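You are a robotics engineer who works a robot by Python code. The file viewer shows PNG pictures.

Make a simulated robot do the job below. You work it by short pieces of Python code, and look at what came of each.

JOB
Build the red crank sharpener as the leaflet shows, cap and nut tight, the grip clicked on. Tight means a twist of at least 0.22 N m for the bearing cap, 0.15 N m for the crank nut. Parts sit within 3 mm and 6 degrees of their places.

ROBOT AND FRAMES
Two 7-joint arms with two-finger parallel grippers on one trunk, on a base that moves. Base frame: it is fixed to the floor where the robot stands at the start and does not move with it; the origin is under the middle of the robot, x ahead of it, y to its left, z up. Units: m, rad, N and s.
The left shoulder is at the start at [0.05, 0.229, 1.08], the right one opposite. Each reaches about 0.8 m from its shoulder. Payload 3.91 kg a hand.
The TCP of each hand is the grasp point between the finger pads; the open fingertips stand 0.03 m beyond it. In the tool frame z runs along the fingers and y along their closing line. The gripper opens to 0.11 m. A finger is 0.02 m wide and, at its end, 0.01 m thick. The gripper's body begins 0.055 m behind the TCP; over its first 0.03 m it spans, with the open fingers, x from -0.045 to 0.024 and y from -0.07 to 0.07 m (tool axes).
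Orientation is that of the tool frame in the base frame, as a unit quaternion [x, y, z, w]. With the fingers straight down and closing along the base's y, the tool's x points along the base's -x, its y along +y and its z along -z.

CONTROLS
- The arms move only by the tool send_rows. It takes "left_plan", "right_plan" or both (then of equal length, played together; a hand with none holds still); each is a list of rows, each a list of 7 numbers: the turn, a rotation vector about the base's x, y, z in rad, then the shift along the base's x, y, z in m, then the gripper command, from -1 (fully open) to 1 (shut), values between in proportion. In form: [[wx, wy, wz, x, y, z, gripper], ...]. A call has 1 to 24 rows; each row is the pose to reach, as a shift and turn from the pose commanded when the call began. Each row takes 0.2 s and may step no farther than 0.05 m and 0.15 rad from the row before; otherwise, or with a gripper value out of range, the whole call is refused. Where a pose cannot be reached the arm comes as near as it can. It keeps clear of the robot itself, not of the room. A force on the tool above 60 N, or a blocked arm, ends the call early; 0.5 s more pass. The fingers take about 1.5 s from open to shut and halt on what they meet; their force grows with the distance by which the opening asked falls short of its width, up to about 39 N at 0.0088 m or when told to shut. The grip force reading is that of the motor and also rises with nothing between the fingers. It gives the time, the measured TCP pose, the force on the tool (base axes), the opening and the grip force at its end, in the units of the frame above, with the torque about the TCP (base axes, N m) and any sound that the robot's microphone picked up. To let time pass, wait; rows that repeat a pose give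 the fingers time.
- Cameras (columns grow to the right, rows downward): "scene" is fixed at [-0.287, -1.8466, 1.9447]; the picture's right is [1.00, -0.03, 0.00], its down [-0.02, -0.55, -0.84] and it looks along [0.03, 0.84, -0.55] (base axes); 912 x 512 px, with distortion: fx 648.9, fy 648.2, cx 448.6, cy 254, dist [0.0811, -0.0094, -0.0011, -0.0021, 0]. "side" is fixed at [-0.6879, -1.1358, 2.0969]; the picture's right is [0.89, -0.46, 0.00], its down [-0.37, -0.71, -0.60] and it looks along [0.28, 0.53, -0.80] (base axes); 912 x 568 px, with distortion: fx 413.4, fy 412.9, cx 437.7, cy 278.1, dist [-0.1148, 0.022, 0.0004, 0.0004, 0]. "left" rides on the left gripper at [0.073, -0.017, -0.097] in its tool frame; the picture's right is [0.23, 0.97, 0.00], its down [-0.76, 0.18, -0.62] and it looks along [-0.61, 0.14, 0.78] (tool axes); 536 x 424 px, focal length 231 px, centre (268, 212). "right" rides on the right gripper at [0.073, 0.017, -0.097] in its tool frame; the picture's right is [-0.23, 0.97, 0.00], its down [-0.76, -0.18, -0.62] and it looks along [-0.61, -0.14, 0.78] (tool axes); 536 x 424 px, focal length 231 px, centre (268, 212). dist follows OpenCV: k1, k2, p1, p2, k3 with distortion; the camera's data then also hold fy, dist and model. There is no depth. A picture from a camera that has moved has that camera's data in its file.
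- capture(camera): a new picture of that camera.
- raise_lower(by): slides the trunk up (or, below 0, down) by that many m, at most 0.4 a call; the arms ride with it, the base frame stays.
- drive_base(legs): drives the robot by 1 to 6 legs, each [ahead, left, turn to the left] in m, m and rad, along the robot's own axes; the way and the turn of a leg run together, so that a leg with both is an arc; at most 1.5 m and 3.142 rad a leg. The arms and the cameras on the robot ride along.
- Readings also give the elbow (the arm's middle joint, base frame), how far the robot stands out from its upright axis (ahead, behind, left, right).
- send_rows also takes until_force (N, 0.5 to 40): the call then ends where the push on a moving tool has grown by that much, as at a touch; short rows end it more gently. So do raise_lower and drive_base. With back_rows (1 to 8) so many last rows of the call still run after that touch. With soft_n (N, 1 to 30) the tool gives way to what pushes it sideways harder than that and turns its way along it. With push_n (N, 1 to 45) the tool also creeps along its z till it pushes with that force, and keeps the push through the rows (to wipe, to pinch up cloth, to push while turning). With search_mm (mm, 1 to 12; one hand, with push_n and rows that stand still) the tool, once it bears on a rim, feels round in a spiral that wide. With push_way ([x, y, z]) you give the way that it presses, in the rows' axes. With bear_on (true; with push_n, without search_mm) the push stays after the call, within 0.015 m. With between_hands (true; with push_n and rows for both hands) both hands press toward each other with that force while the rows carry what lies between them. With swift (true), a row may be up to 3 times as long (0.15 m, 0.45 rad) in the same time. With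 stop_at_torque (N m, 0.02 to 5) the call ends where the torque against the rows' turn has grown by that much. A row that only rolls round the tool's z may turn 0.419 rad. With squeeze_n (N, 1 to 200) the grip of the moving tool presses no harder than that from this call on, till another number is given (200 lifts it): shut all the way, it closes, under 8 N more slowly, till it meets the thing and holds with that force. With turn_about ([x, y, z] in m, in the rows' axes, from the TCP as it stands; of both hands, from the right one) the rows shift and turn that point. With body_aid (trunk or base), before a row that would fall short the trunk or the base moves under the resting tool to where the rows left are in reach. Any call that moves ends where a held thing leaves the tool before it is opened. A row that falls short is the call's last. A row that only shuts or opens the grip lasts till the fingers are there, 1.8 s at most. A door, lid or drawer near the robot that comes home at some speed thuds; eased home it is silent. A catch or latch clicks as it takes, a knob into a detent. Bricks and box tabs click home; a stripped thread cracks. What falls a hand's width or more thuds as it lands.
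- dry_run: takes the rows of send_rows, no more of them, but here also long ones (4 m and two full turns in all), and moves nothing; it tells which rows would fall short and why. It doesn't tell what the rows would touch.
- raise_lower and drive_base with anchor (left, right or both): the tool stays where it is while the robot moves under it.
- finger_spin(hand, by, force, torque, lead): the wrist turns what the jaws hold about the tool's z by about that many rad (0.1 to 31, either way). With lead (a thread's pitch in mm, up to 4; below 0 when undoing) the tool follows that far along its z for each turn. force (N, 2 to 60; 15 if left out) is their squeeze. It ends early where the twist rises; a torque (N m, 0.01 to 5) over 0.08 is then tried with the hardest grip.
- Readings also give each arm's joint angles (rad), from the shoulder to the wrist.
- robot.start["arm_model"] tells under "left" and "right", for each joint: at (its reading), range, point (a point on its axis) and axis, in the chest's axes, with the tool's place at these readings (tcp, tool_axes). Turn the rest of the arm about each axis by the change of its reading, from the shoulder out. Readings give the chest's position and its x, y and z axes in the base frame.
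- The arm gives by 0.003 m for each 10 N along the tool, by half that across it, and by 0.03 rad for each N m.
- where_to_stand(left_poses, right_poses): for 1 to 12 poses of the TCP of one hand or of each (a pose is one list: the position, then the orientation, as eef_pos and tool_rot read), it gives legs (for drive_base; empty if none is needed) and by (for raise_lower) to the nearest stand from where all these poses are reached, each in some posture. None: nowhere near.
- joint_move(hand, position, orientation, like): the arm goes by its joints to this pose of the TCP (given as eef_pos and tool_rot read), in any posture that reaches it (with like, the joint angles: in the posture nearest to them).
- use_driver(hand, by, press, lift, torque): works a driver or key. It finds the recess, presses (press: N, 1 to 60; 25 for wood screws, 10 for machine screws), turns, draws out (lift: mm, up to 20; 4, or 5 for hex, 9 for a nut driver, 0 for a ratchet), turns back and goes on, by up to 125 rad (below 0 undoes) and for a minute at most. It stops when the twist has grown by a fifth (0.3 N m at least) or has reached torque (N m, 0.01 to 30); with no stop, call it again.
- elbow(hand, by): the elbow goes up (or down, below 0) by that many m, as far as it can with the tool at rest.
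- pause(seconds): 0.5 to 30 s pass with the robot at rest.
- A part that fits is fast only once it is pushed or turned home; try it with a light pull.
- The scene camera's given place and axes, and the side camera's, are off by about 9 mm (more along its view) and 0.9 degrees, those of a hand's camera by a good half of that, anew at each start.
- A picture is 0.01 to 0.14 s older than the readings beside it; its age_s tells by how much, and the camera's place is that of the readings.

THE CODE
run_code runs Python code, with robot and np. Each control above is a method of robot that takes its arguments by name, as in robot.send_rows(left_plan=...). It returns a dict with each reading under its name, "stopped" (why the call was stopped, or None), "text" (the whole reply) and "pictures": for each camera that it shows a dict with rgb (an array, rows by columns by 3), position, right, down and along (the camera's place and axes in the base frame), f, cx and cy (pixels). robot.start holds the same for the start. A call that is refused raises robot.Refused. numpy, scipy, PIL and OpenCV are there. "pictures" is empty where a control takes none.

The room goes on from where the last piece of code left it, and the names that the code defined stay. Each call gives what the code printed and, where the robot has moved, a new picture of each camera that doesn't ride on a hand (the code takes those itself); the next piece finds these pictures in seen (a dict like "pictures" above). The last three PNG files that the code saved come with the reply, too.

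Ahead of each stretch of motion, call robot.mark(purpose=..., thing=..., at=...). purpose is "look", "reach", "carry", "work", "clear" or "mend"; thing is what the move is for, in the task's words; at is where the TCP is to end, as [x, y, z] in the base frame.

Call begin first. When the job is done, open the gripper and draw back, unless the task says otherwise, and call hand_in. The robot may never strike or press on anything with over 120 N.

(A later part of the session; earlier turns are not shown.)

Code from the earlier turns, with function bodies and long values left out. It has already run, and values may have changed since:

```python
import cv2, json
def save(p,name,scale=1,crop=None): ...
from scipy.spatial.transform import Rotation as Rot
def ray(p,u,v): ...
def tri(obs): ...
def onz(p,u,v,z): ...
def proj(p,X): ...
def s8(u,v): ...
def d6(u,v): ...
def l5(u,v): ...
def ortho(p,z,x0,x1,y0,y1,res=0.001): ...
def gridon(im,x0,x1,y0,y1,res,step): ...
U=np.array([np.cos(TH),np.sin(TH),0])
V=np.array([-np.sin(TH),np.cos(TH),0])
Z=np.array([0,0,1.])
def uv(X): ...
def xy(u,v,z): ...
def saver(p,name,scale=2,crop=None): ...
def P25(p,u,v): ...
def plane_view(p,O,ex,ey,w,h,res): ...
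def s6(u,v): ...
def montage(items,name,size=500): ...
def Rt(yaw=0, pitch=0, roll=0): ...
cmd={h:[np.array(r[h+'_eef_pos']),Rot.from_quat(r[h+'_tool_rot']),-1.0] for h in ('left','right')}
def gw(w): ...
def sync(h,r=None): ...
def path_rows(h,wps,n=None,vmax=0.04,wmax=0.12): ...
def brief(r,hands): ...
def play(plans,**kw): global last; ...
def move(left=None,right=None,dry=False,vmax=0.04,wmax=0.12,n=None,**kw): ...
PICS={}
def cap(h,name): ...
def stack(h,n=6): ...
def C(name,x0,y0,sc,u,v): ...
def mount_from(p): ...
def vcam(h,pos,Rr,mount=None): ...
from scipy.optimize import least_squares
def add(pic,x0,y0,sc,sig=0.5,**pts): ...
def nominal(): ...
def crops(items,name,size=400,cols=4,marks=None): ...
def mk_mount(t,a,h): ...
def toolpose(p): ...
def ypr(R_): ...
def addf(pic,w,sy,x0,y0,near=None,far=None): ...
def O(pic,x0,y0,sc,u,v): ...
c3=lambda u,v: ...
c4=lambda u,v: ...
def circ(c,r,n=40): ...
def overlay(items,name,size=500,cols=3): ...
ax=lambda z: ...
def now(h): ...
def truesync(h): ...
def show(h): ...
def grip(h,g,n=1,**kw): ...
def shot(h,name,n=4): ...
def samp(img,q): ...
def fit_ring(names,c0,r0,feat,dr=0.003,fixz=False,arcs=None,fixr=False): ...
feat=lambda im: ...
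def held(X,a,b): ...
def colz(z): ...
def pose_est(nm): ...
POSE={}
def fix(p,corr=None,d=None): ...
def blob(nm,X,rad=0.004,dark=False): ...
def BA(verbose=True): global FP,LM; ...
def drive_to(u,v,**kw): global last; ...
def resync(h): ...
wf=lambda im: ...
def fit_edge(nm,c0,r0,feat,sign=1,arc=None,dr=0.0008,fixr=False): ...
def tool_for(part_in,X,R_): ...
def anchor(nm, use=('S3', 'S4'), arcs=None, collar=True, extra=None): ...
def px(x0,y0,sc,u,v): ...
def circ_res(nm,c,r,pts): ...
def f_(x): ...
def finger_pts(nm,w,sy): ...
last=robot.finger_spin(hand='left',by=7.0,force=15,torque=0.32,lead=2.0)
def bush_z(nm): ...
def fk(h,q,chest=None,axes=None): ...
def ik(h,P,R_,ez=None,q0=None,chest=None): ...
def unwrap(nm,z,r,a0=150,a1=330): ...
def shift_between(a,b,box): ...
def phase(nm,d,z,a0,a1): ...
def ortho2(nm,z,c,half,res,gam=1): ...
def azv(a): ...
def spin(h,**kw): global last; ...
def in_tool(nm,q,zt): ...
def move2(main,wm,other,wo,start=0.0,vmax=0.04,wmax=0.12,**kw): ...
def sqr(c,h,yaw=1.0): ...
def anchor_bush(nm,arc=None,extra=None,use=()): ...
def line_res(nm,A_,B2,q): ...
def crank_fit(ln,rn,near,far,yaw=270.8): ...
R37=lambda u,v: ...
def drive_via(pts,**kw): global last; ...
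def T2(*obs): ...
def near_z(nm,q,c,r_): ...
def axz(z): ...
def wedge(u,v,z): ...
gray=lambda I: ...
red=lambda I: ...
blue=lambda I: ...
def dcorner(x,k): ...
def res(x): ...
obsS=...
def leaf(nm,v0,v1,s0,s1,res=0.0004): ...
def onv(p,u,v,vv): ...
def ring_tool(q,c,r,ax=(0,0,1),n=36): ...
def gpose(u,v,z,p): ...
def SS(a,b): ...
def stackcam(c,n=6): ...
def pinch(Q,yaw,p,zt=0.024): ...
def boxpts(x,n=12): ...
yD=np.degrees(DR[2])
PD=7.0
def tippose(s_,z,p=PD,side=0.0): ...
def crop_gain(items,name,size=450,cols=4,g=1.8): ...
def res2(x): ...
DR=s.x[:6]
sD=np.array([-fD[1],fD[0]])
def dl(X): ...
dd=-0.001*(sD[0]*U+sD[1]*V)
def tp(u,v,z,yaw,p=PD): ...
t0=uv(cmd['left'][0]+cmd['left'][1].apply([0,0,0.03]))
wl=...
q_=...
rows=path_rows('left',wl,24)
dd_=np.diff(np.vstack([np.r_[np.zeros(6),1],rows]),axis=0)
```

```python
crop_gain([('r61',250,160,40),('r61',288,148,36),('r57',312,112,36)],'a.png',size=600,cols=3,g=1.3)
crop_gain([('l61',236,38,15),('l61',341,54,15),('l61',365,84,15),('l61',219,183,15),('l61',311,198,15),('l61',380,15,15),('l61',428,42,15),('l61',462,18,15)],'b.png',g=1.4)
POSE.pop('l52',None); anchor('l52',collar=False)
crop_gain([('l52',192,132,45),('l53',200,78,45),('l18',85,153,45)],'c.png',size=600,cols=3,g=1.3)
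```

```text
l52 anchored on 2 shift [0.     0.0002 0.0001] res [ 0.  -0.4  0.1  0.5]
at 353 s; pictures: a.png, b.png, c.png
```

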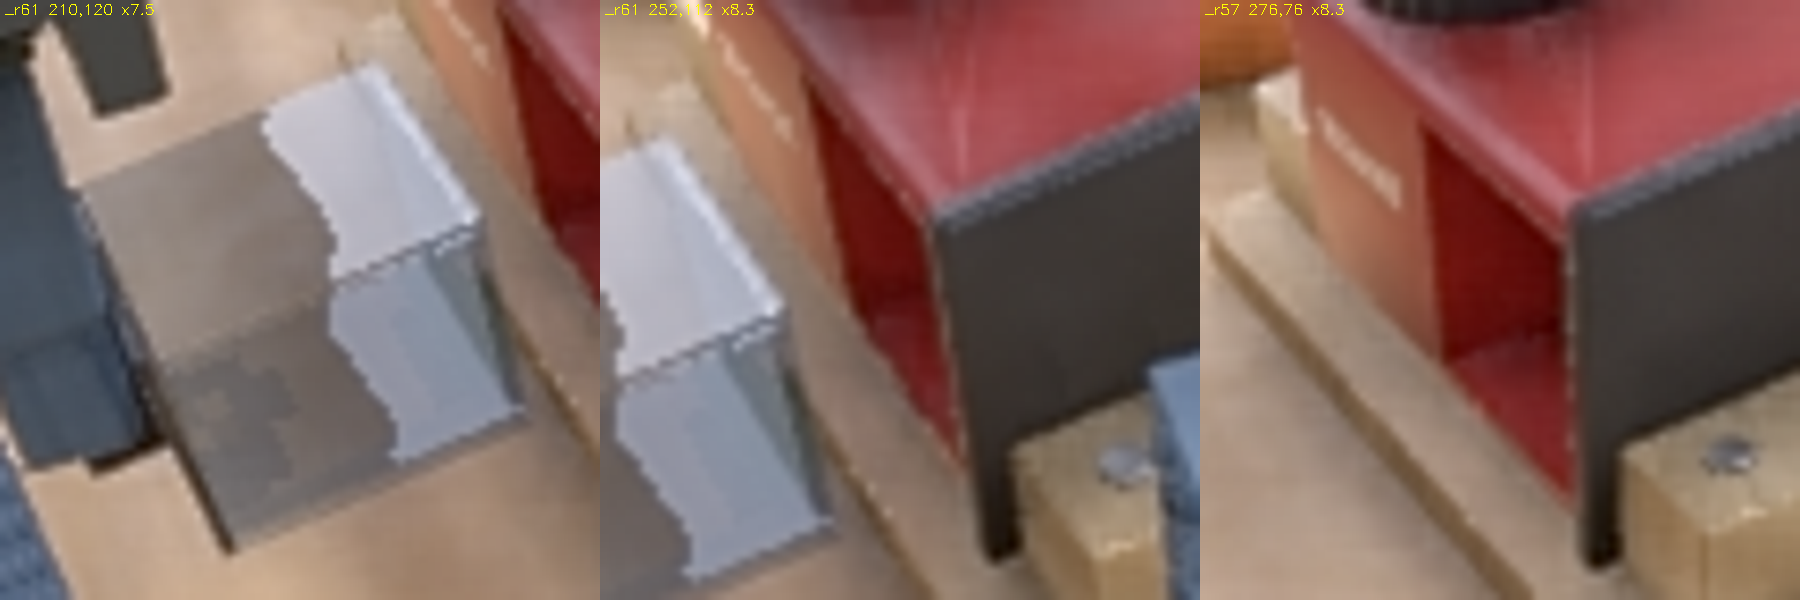

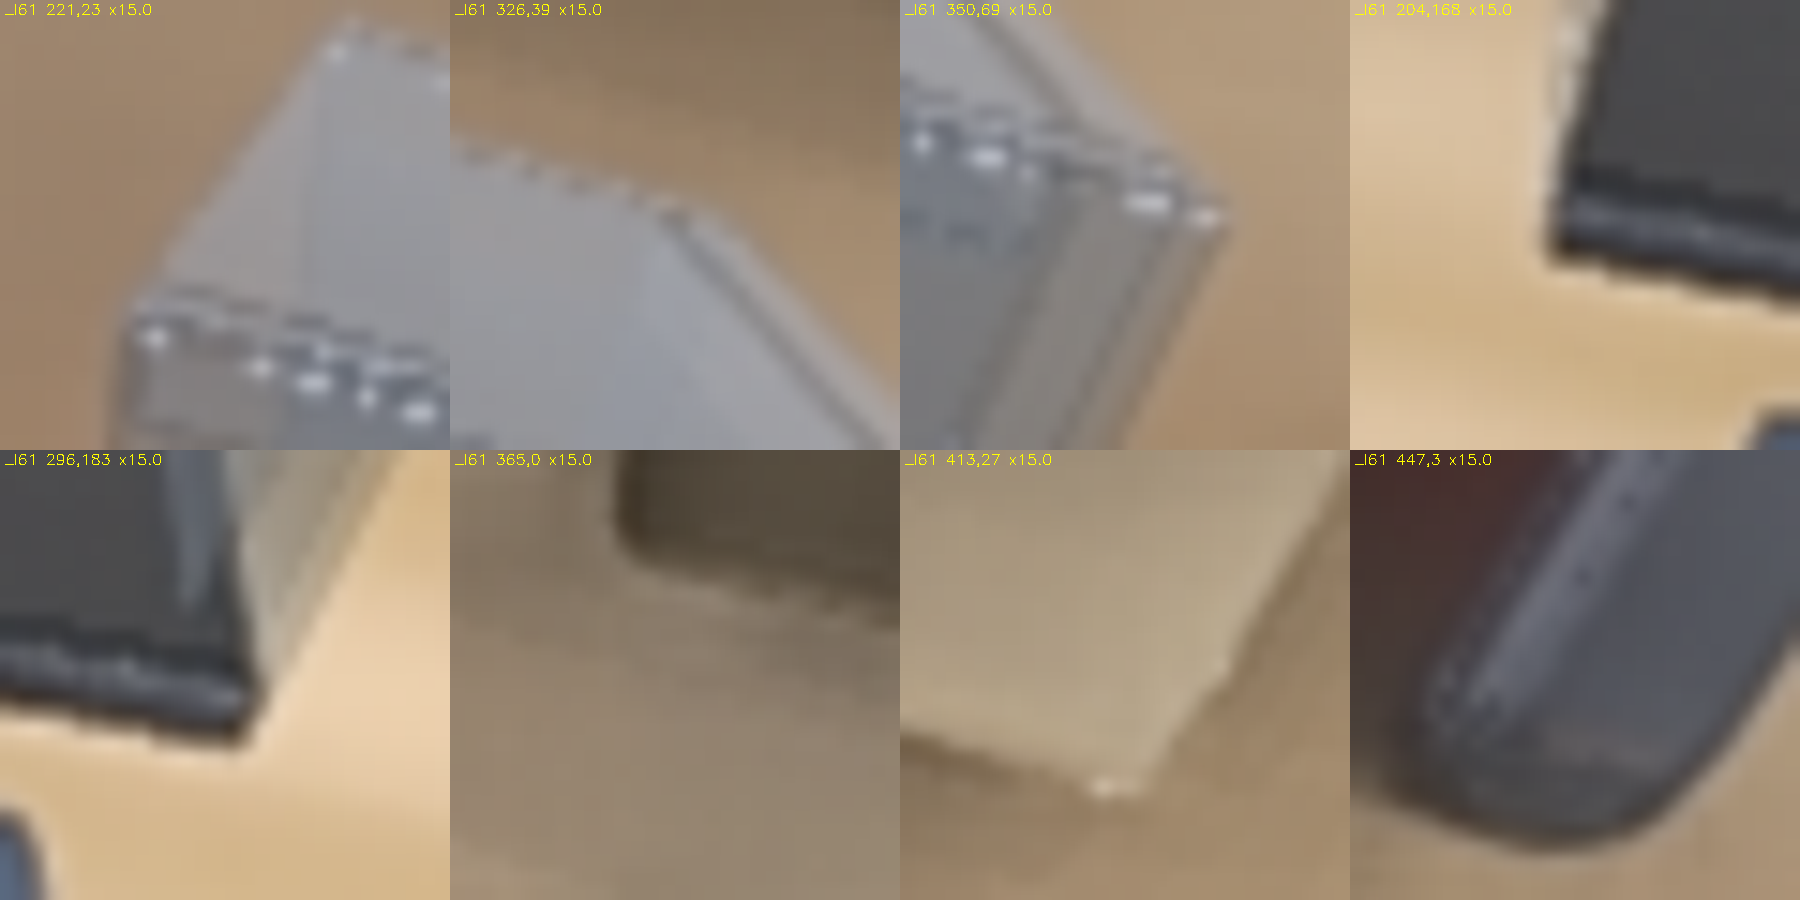

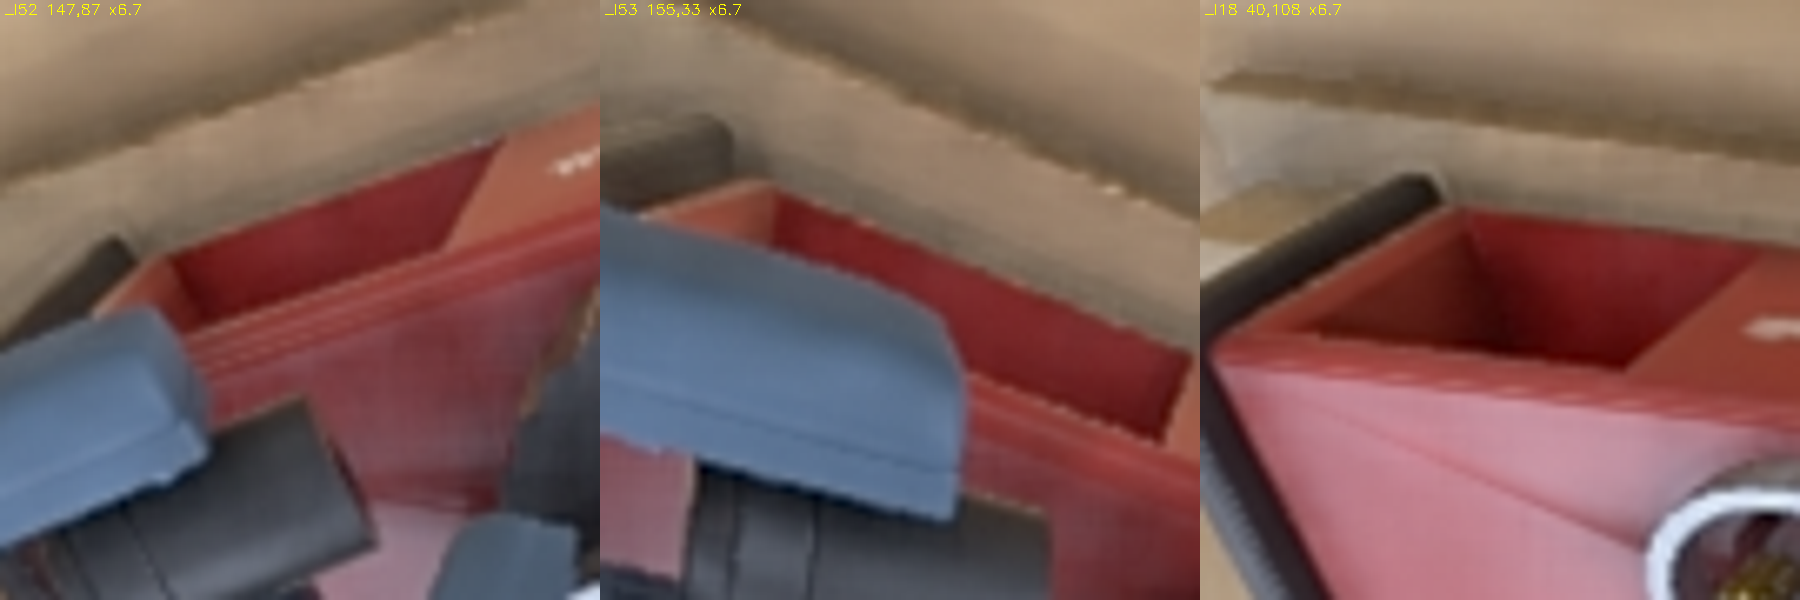

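```python
crop_gain([('r61',305,200,15),('r57',322,158,15),('r2',362,178,20),('r1',350,110,20),('l18',45,123,20),('l11',136,128,20),('l52',132,124,20),('l60',236,38,15)],'a.png',g=1.3)
crop_gain([('l60',341,54,15),('l60',365,84,15),('l60',219,183,15),('l60',311,198,15)],'b.png',g=1.4)
```

```text
at 353 s; pictures: a.png, b.png
```

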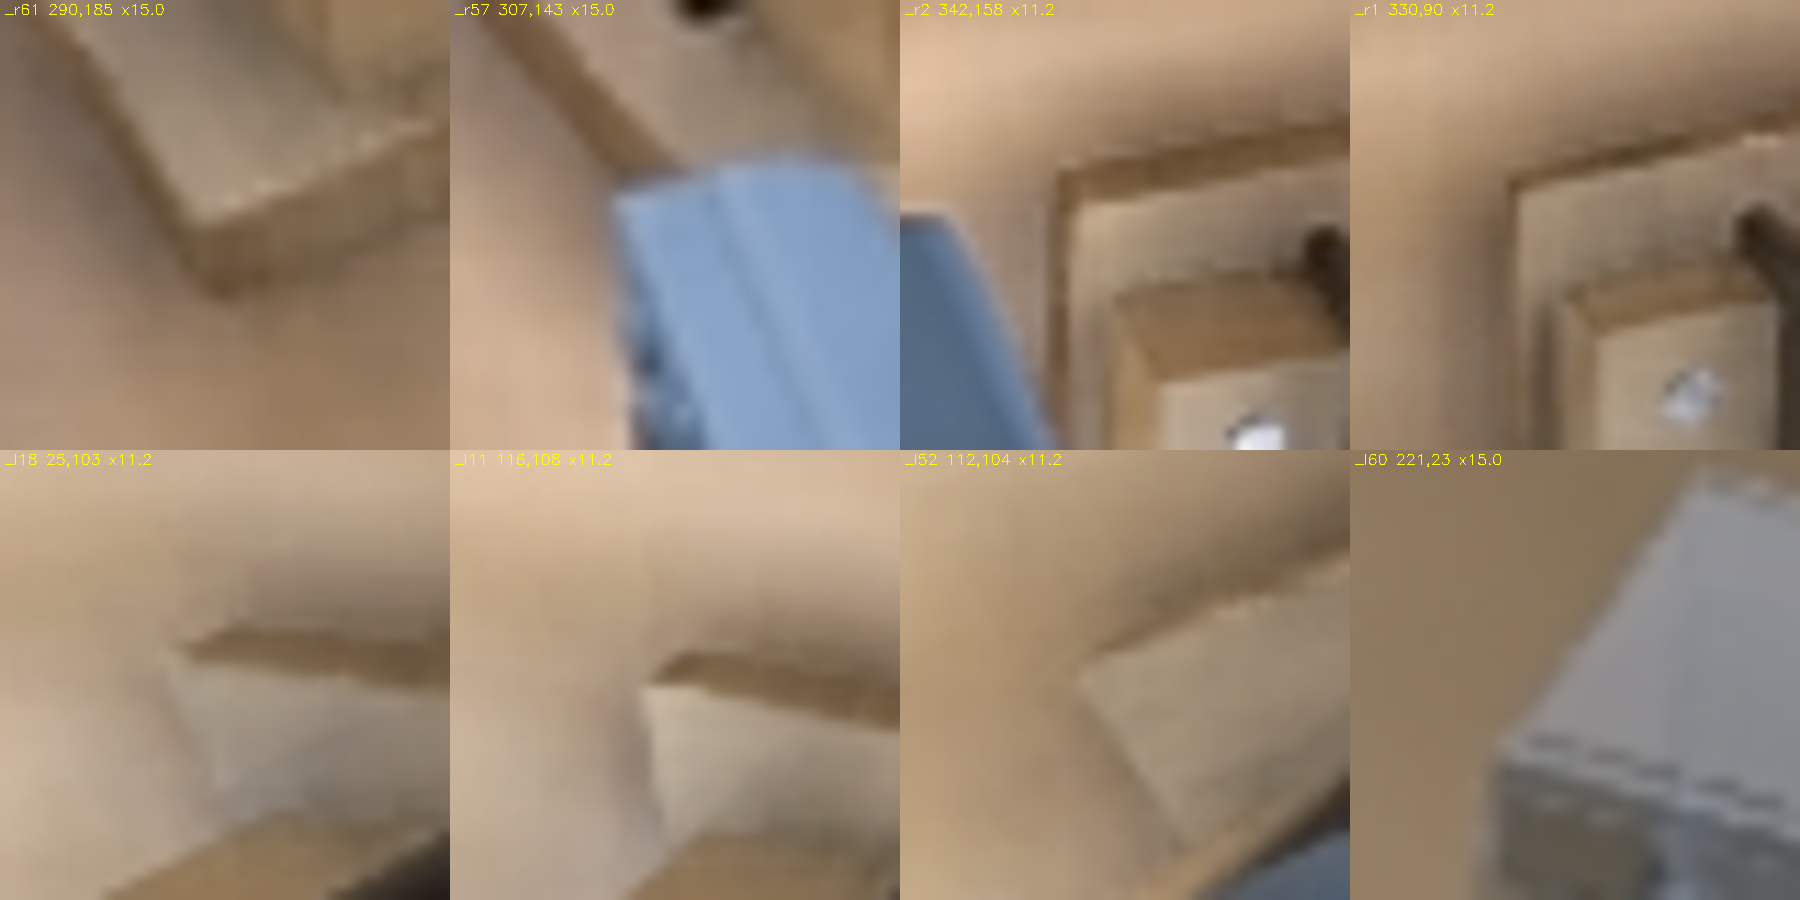

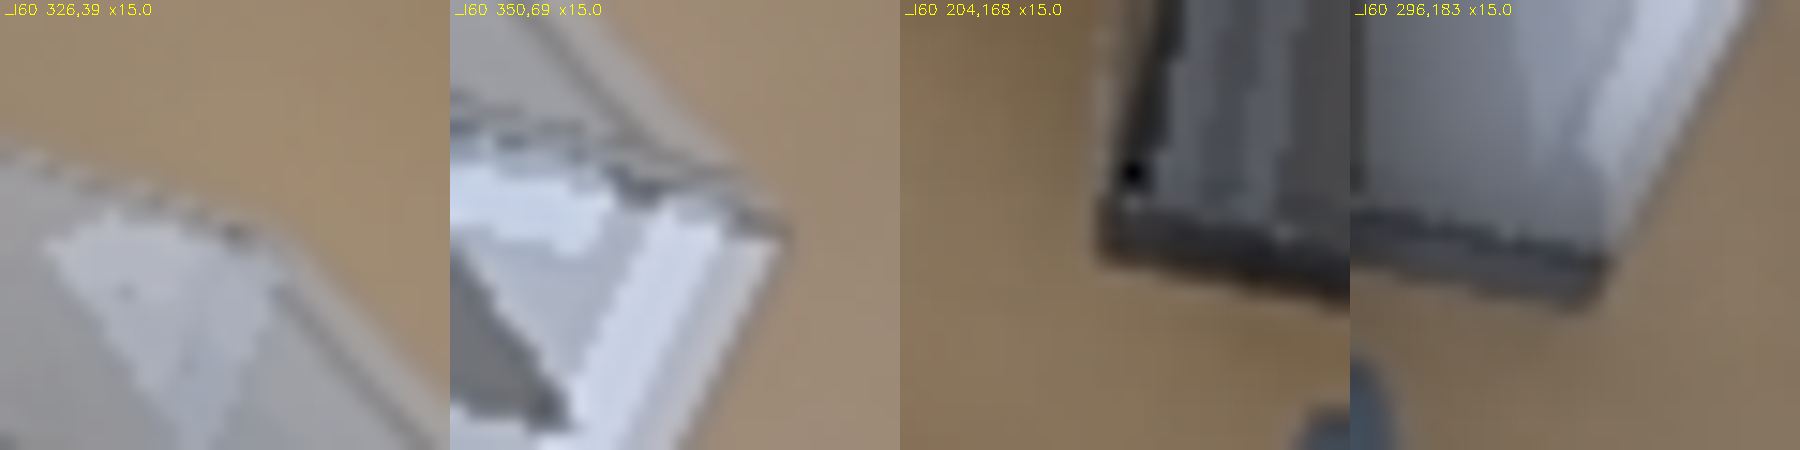

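```python
OB=[]
def ob(n,x0,y0,sc_,d,sg=0.35):
    for k,q in d.items(): OB.append((n,k,px(x0,y0,sc_,*q),sg))
ob('r61',252,112,600/72,dict(tp=(203,72),bp=(255,315),S1=(522,463)))
ob('r57',276,76,600/72,dict(tp=(221,116),bp=(247,363),S1=(528,455)))
ob('l52',147,87,600/90,dict(bm=(171,259),bp=(507,137),tp=(439,249)))
ob('l53',155,33,600/90,dict(bm=(176,189),bp=(594,353),tp=(562,443)))
ob('l18',40,108,600/90,dict(bm=(266,210),bp=(564,251),tp=(428,370),tm=(102,331)),0.5)
for n in ('l11','r1','r2'): x0,y0,sc_,o=obsS[n]; ob(n,x0,y0,sc_,o,0.5)
ob('r2',342,158,11.25,dict(K=(177,208),S1=(357,437)),0.5); ob('r1',330,90,11.25,dict(K=(170,190),S1=(342,395)),0.5)
ob('l18',25,103,11.25,dict(K=(160,205)),0.6); ob('l11',116,108,11.25,dict(K=(188,233)),0.5); ob('l52',112,104,11.25,dict(K=(175,222)),0.5)
ob('r61',290,185,15,dict(K=(197,236))); ob('l61',413,27,15,dict(K=(238,345)))
ob('l61',221,23,15,dict(A=(345,18),D=(122,318))); ob('l61',326,39,15,dict(B=(258,202))); ob('l61',350,69,15,dict(C=(337,220))); ob('l61',204,168,15,dict(E=(192,262))); ob('l61',296,183,15,dict(F=(245,302)))
ob('r61',210,120,7.5,dict(D=(373,60),C=(483,218),B=(531,420),G=(228,556),E=(72,189)))
for n in ('l52','l53','l18','l11','r1','r2'):
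    for k in ('S3','S4'):
        c=blob(n,LM[k])
        if c is not None and np.linalg.norm(c-proj(fix(n),LM[k])[0])<2.5 and not (n=='l53' and k=='S4'): OB.append((n,k,c,0.35))
pn=sorted({o[0] for o in OB}); print(pn,len(OB))
SG={'A':(1,1,-1),'B':(1,-1,-1),'C':(1,-1,1),'D':(1,1,1),'E':(-1,1,1),'F':(-1,-1,1),'G':(-1,-1,-1),'H':(-1,1,-1)}
def model(x):
    m={}; u0,vc,zc,w,h,a=x[:6]
    for k,(j,l) in dict(bm=(-1,-1),bp=(1,-1),tp=(1,1),tm=(-1,1)).items(): m[k]=xy(u0-np.sin(a)*j*w/2,vc+j*w/2,zc+l*h/2)
    Rd=Rot.from_rotvec(x[9:12])
    for k,s_ in SG.items(): m[k]=xy(*(x[6:9]+Rd.apply((np.array(s_)-[1,0,0])*x[12:15]/2)))
    m['S1']=xy(*x[15:18]); m['K']=xy(*x[18:21]); m['S3']=LM['S3']; m['S4']=LM['S4']; return m
x0=np.r_[0.695,0.516,0.7575,0.05,0.045,0, 0.673,0.516,0.759,0,0,0, DR[3:6], 0.709,0.465,0.752, 0.68,0.445,0.727,np.zeros(6*len(pn))]
def resB(x):
    m=model(x); F={n:fix(n,d=x[21+6*i:27+6*i]) for i,n in enumerate(pn)}
    r_=[(proj(F[n],m[k])[0]-q)/sg for n,k,q,sg in OB]
    return np.r_[np.ravel(r_),x[21:]/np.tile([.0008]*3+[.0025]*3,len(pn)),(x[12:15]-DR[3:6])/0.0008,x[5]/0.01,x[9:11]/0.008]
s=least_squares(resB,x0,loss='soft_l1',x_scale=0.001); x=s.x
C_=np.linalg.inv(s.jac.T@s.jac); sd_=np.sqrt(np.diag(C_))
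print('slot u,v,z,w,h',x[:5].round(4),sd_[:5].round(4),'yaw',np.degrees(x[5]).round(2))
print('drawer rear centre',x[6:9].round(4),'rot',np.degrees(x[9:12]).round(2),np.degrees(sd_[9:12]).round(2),'dims',x[12:15].round(4),sd_[12:15].round(4))
for i in (1,2): print('offset',round(x[i]-x[6+i],4),'+-',round(np.sqrt(C_[i,i]+C_[6+i,6+i]-2*C_[i,6+i]),4))
print(x[15:21].round(4)); print({n:uv(x[21+6*i:24+6*i]).round(4).tolist() for i,n in enumerate(pn)})
print([(n,k,np.round(s.fun[2*i:2*i+2]*sg,1).tolist()) for i,(n,k,q,sg) in enumerate(OB) if np.abs(s.fun[2*i:2*i+2]).max()>1.5]); XB=x
```

```text
['l11', 'l18', 'l52', 'l53', 'l61', 'r1', 'r2', 'r57', 'r61'] 55
slot u,v,z,w,h [0.6945 0.516  0.7573 0.0508 0.0463] [0.0003 0.0003 0.0006 0.0003 0.0005] yaw 0.17
drawer rear centre [0.6719 0.515  0.7588] rot [ 0.12  0.09 -0.31] [0.27 0.2  0.19] dims [0.0574 0.0487 0.0459] [0.0004 0.0004 0.0006]
offset 0.0011 +- 0.0005
offset -0.0015 +- 0.0006
[0.7073 0.4644 0.7534 0.6813 0.447  0.7268]
{'l11': [0.0001, 0.0002, 0.0002], 'l18': [-0.0003, 0.0002, 0.0001], 'l52': [-0.0001, 0.0002, 0.0006], 'l53': [0.0006, 0.0004, -0.0005], 'l61': [-0.0019, -0.0, -0.0009], 'r1': [-0.0004, 0.0002, -0.0001], 'r2': [0.0005, -0.0001, 0.0001], 'r57': [0.0001, -0.0002, -0.0004], 'r61': [0.001, -0.0001, 0.0003]}
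[('r61', 'bp', [-0.5, -0.5]), ('l53', 'bm', [0.6, 0.1]), ('l18', 'bp', [1.2, -0.2]), ('l18', 'tm', [-4.1, -0.2]), ('l11', 'tm', [-2.2, -0.5]), ('r1', 'bm', [-1.2, 0.1]), ('r1', 'tp', [1.8, -0.6]), ('l61', 'A', [-0.6, -0.2]), ('l61', 'B', [0.5, 0.7]), ('r61', 'D', [0.8, -0.3]), ('r61', 'E', [-0.7, 0.0]), ('r2', 'S3', [-1.0, 0.4]), ('r2', 'S4', [0.2, -2.0])]
at 353 s; pictures: none, as the robot has not moved
```

```python
p0=cmd['left'][0].copy()
robot.mark(purpose='carry',thing='drawer',at=[float(x) for x in p0+0.08*U+0.0005*V-0.0014*Z])
rows=[]
for du in (0.005,0.010,0.015,0.019,0.0215,0.0235,0.0255,0.028,0.031,0.035,0.039):
    k=min(1,du/0.012); rows.append(np.r_[0,0,k*np.radians(0.45),du*U+k*(0.0005*V-0.0014*Z),1.0])
r=play({'left':np.array(rows)},until_force=2.5)
shot('left','l62',6); shot('right','r62',6)
crop_gain([('r62',278,150,55),('l62',330,100,120)],'a.png',size=850,cols=2,g=1.2)
```

```text
left uvz [0.6419 0.5168 0.7859] yaw,pitch,roll [-179.8    6.9    0.2] F [-1.1 -0.5 -1.5] M [0.02 0.06 0.01] w 0.0049 gf 39.1 q [1.114, 0.206, -1.442, 1.787, -1.88, 1.691, 1.548]
stopped: None t 355.6 chest [0.3077 0.5435 1.0796]
left joints allow a turn about the tool's z of: [4.538, -1.571]
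stops so far: 2
at 356 s; pictures: scene, side, a.png
```

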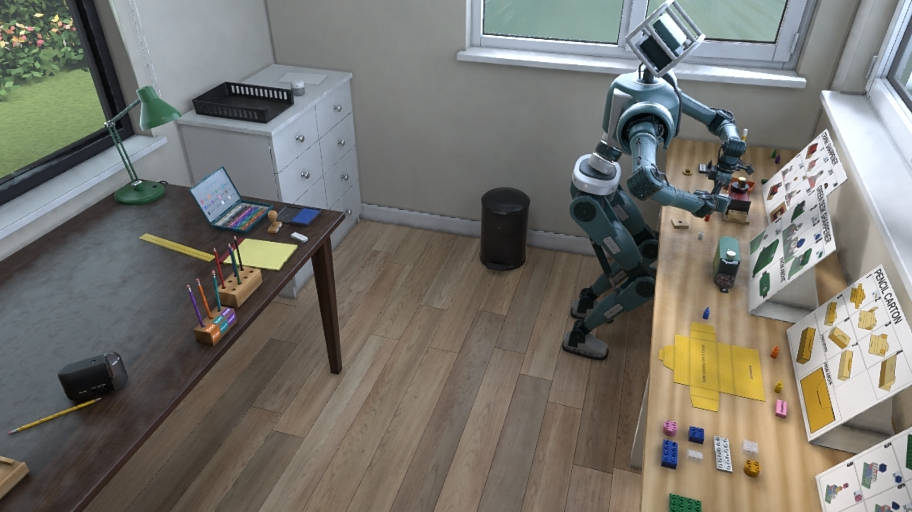

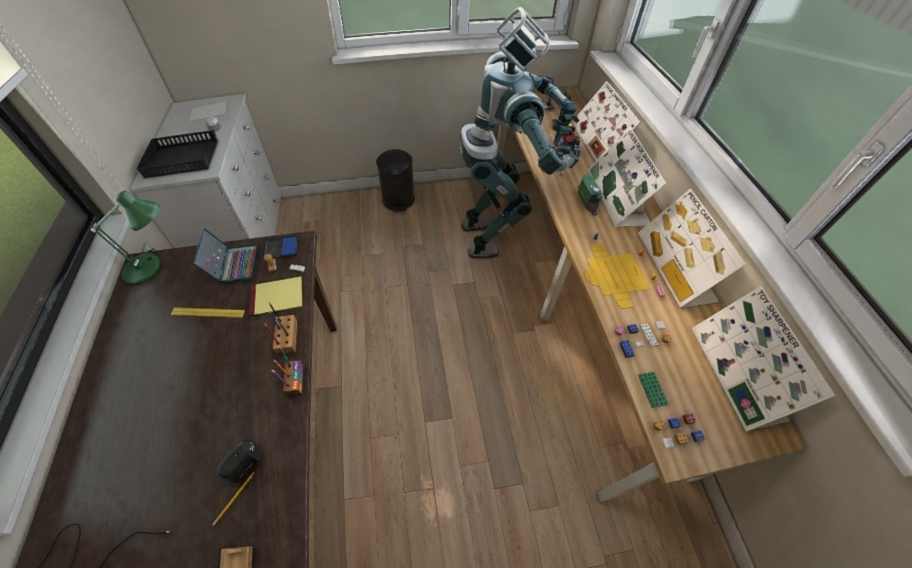

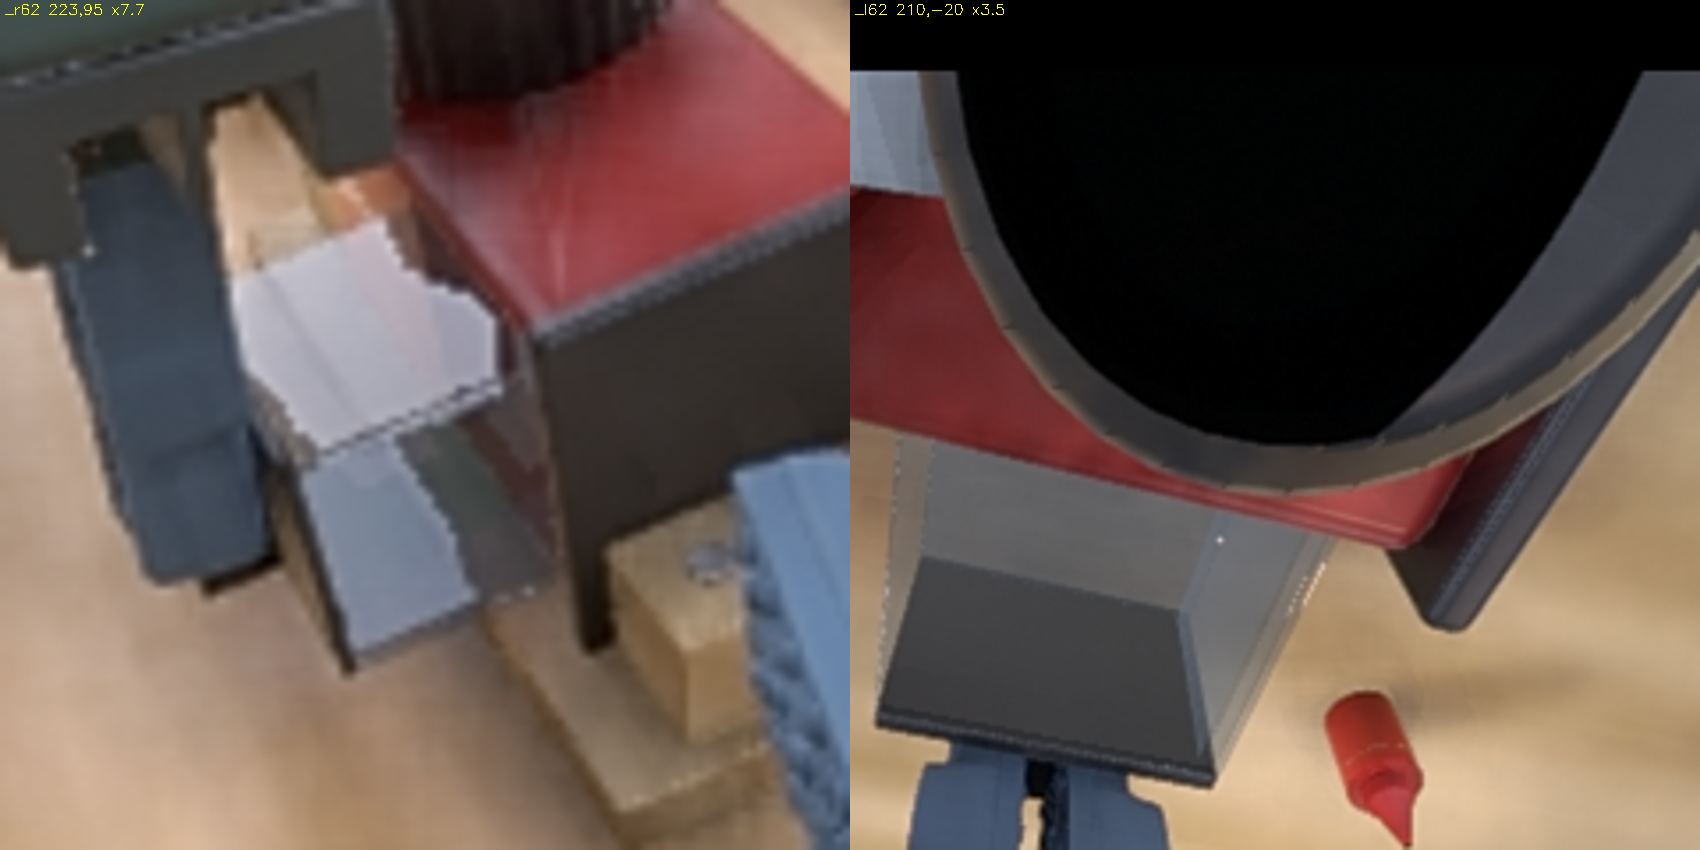

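```python
q=fix('l62'); print('lens',uv(q['position']))
crop_gain([('r62',290,50,50),('r61',280,45,50)],'a.png',size=850,cols=2,g=1.3)
saver(PICS['r62'],'b.png')
```

```text
lens [0.7292 0.5304 0.869 ]
at 356 s; pictures: a.png, b.png
```

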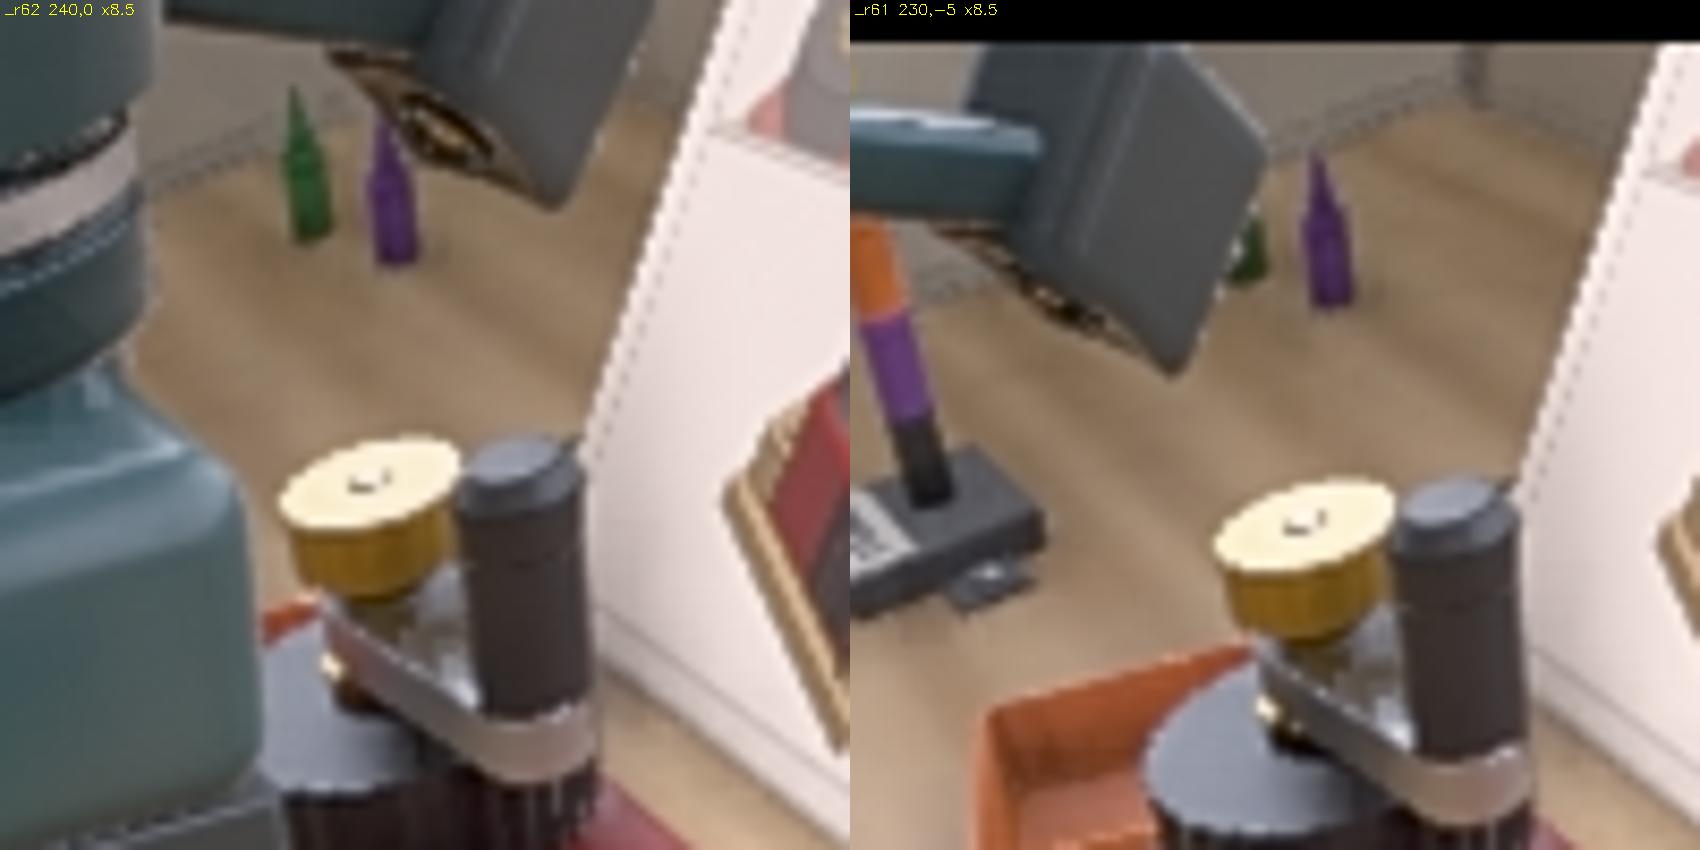

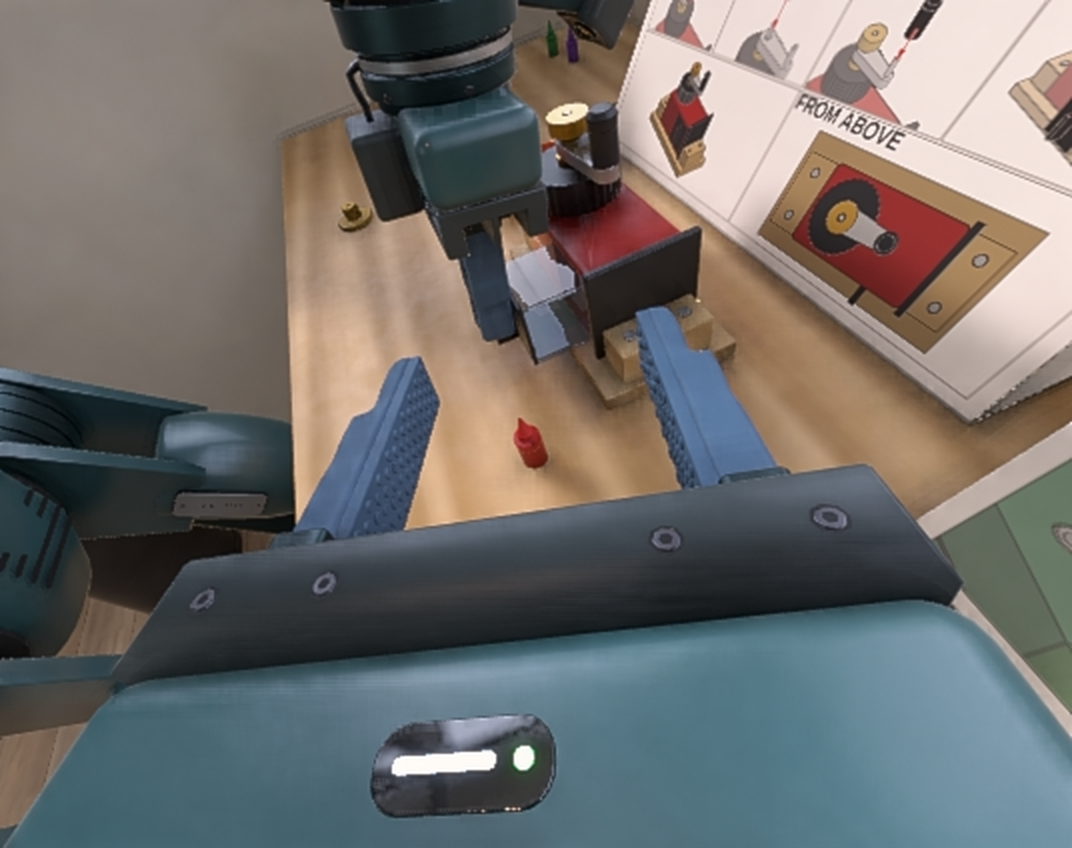

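```python
p0=cmd['left'][0].copy()
robot.mark(purpose='work',thing='drawer',at=[float(x) for x in p0+0.041*U])
rows=[np.r_[0,0,0,du*U-min(1,du/0.01)*0.0004*Z,1.0] for du in (0.005,0.010,0.015,0.020,0.025,0.030,0.034,0.037,0.039,0.041,0.0425,0.044,0.0455)]
r=play({'left':np.array(rows)},until_force=4.5)
shot('left','l63',6); shot('right','r63',6)
crop_gain([('r63',290,130,75),('l63',268,170,170)],'a.png',size=850,cols=2,g=1.2)
```

```text
left uvz [0.6843 0.5163 0.7849] yaw,pitch,roll [-179.8    6.9    0.2] F [-0.7  0.3 -0.4] M [0.02 0.01 0.  ] w 0.0049 gf 39.3 q [1.145, 0.19, -1.422, 1.644, -1.862, 1.674, 1.422]
stopped: stopped in row 12 (left hand): the force on the tool changed by as much as was asked; the commanded pose now lies on the row's line, as far along as the tool got t 358.6 chest [0.3077 0.5435 1.0796]
left joints allow a turn about the tool's z of: [4.363, -1.745]
stops so far: 2
stopped in row 12 (left hand): the force on the tool changed by as much as was asked; the commanded pose now lies on the row's line, as far along as the tool got
at 359 s; pictures: scene, side, a.png
```

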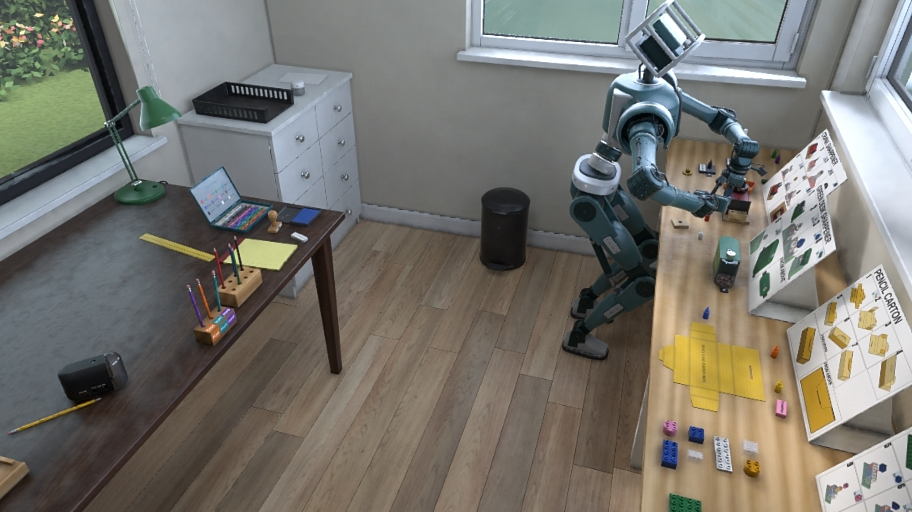

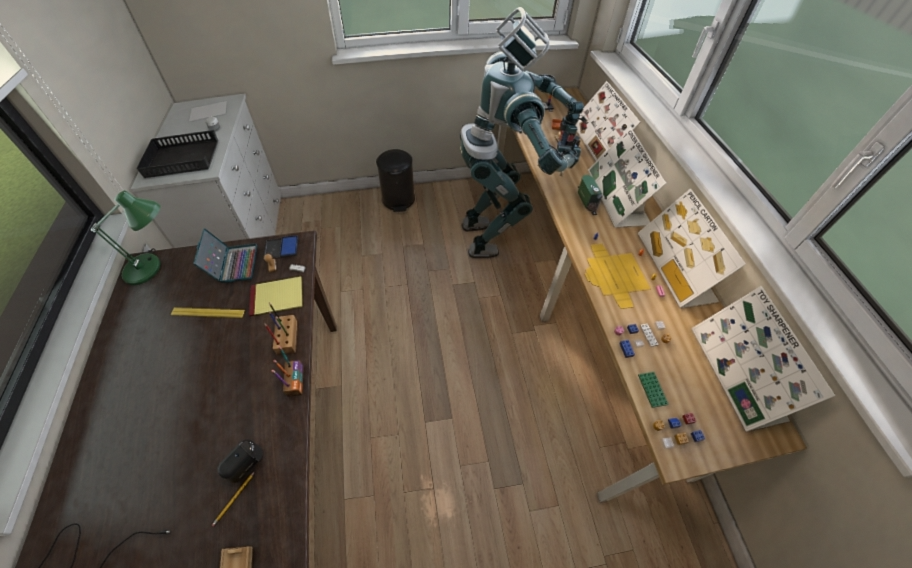

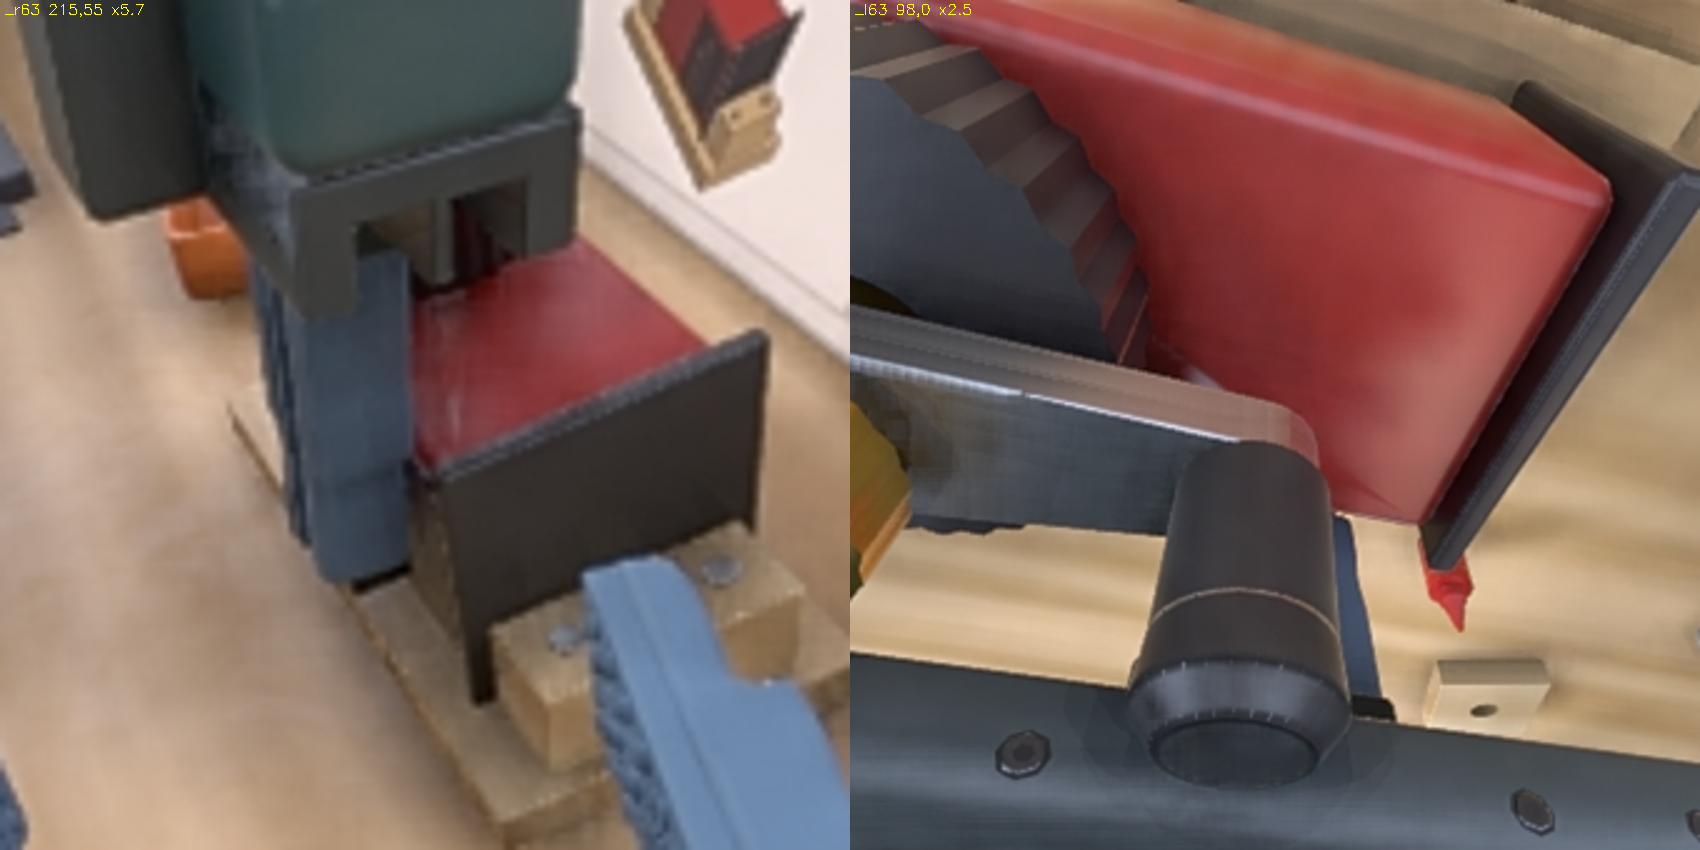

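```python
i=pn.index('r61'); qr=fix('r61',d=XB[21+6*i:27+6*i]); POSE['r61']=POSE['r62']=POSE['r63']=(qr['P'],qr['R'])
m=model(XB)
print('fin corner at r61',[ (L,uv(onz(qr,*px(210,120,7.5,92,478),z)).round(4)) for L,z in (('a',0.742),('b',0.7435),('c',0.745))])
print('fin corner at r63',[ (L,uv(onz(qr,*px(215,55,850/150,354,596),z)).round(4)) for L,z in (('a',0.7402),('b',0.7417),('c',0.7432))])
face=np.vstack([np.linspace(m[a],m[b],12) for a,b in (('bm','bp'),('bp','tp'),('tp','tm'),('tm','bm'))])
overlay([('r63',xy(0.69,0.516,0.757),30,[face]),('r61',xy(0.69,0.516,0.757),30,[face])],'a.png',size=850,cols=2)
a=PICS['r61']['rgb'][100:200,290:370].mean(2).astype(np.float32); b=PICS['r63']['rgb'][100:200,290:370].mean(2).astype(np.float32)
print(cv2.phaseCorrelate(a,b))
ql=fix('l63'); 
for nm,qq,z in [('grip top',px(98,0,2.5,384,752),0.851)]: print(nm,uv(onz(ql,*qq,z)))
```

```text
fin corner at r61 [('a', array([0.5974, 0.5162, 0.742 ])), ('b', array([0.5975, 0.5145, 0.7435])), ('c', array([0.5977, 0.5128, 0.745 ]))]
fin corner at r63 [('a', array([0.6784, 0.5173, 0.7402])), ('b', array([0.678 , 0.5156, 0.7417])), ('c', array([0.6776, 0.5139, 0.7432]))]
((-0.07138093830308634, 0.07673246244465304), 0.9664124641418457)
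grip top [0.7316 0.5247 0.851 ]
at 359 s; pictures: a.png
```

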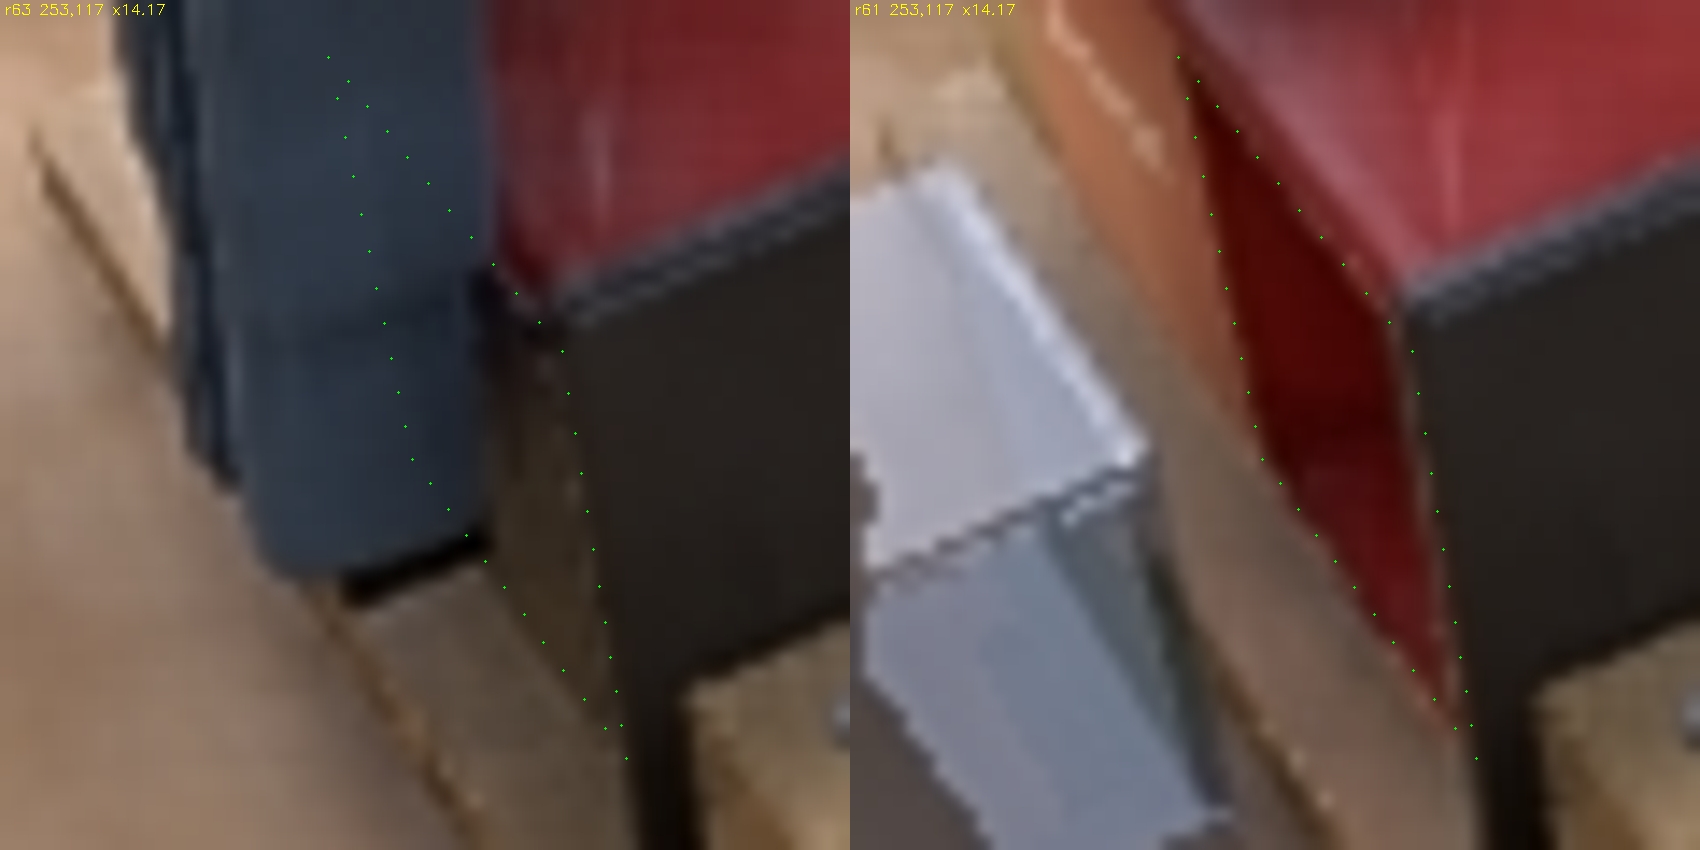

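```python
p0=cmd['left'][0].copy()
PE=xy(0.59,0.66,0.93)
robot.mark(purpose='clear',thing='drawer',at=[float(x) for x in PE])
r=grip('left',gw(0.02))
R0=cmd['left'][1]
wl=[(p0-0.012*U+0.008*Z,R0,gw(0.02)),(p0-0.05*U+0.05*Z+0.005*V,Rt(178,4),gw(0.04)),(PE,Rt(160,0),-1.0)]
d=move(left=wl,dry=True,vmax=0.03)
if 'every row' in d['text']: r=move(left=wl,vmax=0.03)
shot('right','r64',8); shot('left','l64'); POSE['r64']=POSE['r61']
crop_gain([('r58',300,120,85),('r64',300,120,85)],'a.png',size=850,cols=2,g=1.2)
saver(PICS['r64'],'b.png')
```

```text
left uvz [0.6842 0.5163 0.7849] yaw,pitch,roll [180.    7.    0.3] F [0.  0.2 0.2] M [-0.01 -0.   -0.02] w 0.0196 gf 0.1 q [1.145, 0.19, -1.422, 1.646, -1.862, 1.674, 1.424]
stopped: None t 359.1 chest [0.3077 0.5435 1.0796]
left joints allow a turn about the tool's z of: [4.363, -1.745]
stops so far: 2
11 rows: every row is in reach
left uvz [0.5877 0.6606 0.9313] yaw,pitch,roll [160.4  -0.2  -0.1] F [-0.2  0.9  0.3] M [-0.03  0.01 -0.02] w 0.1099 gf 0.1 q [1.489, 0.696, -1.312, 2.4, -1.463, 1.758, 1.367]
stopped: None t 361.8 chest [0.3078 0.5433 1.0791]
left joints allow a turn about the tool's z of: [4.363, -1.571]
stops so far: 2
at 362 s; pictures: scene, side, a.png, b.png
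```

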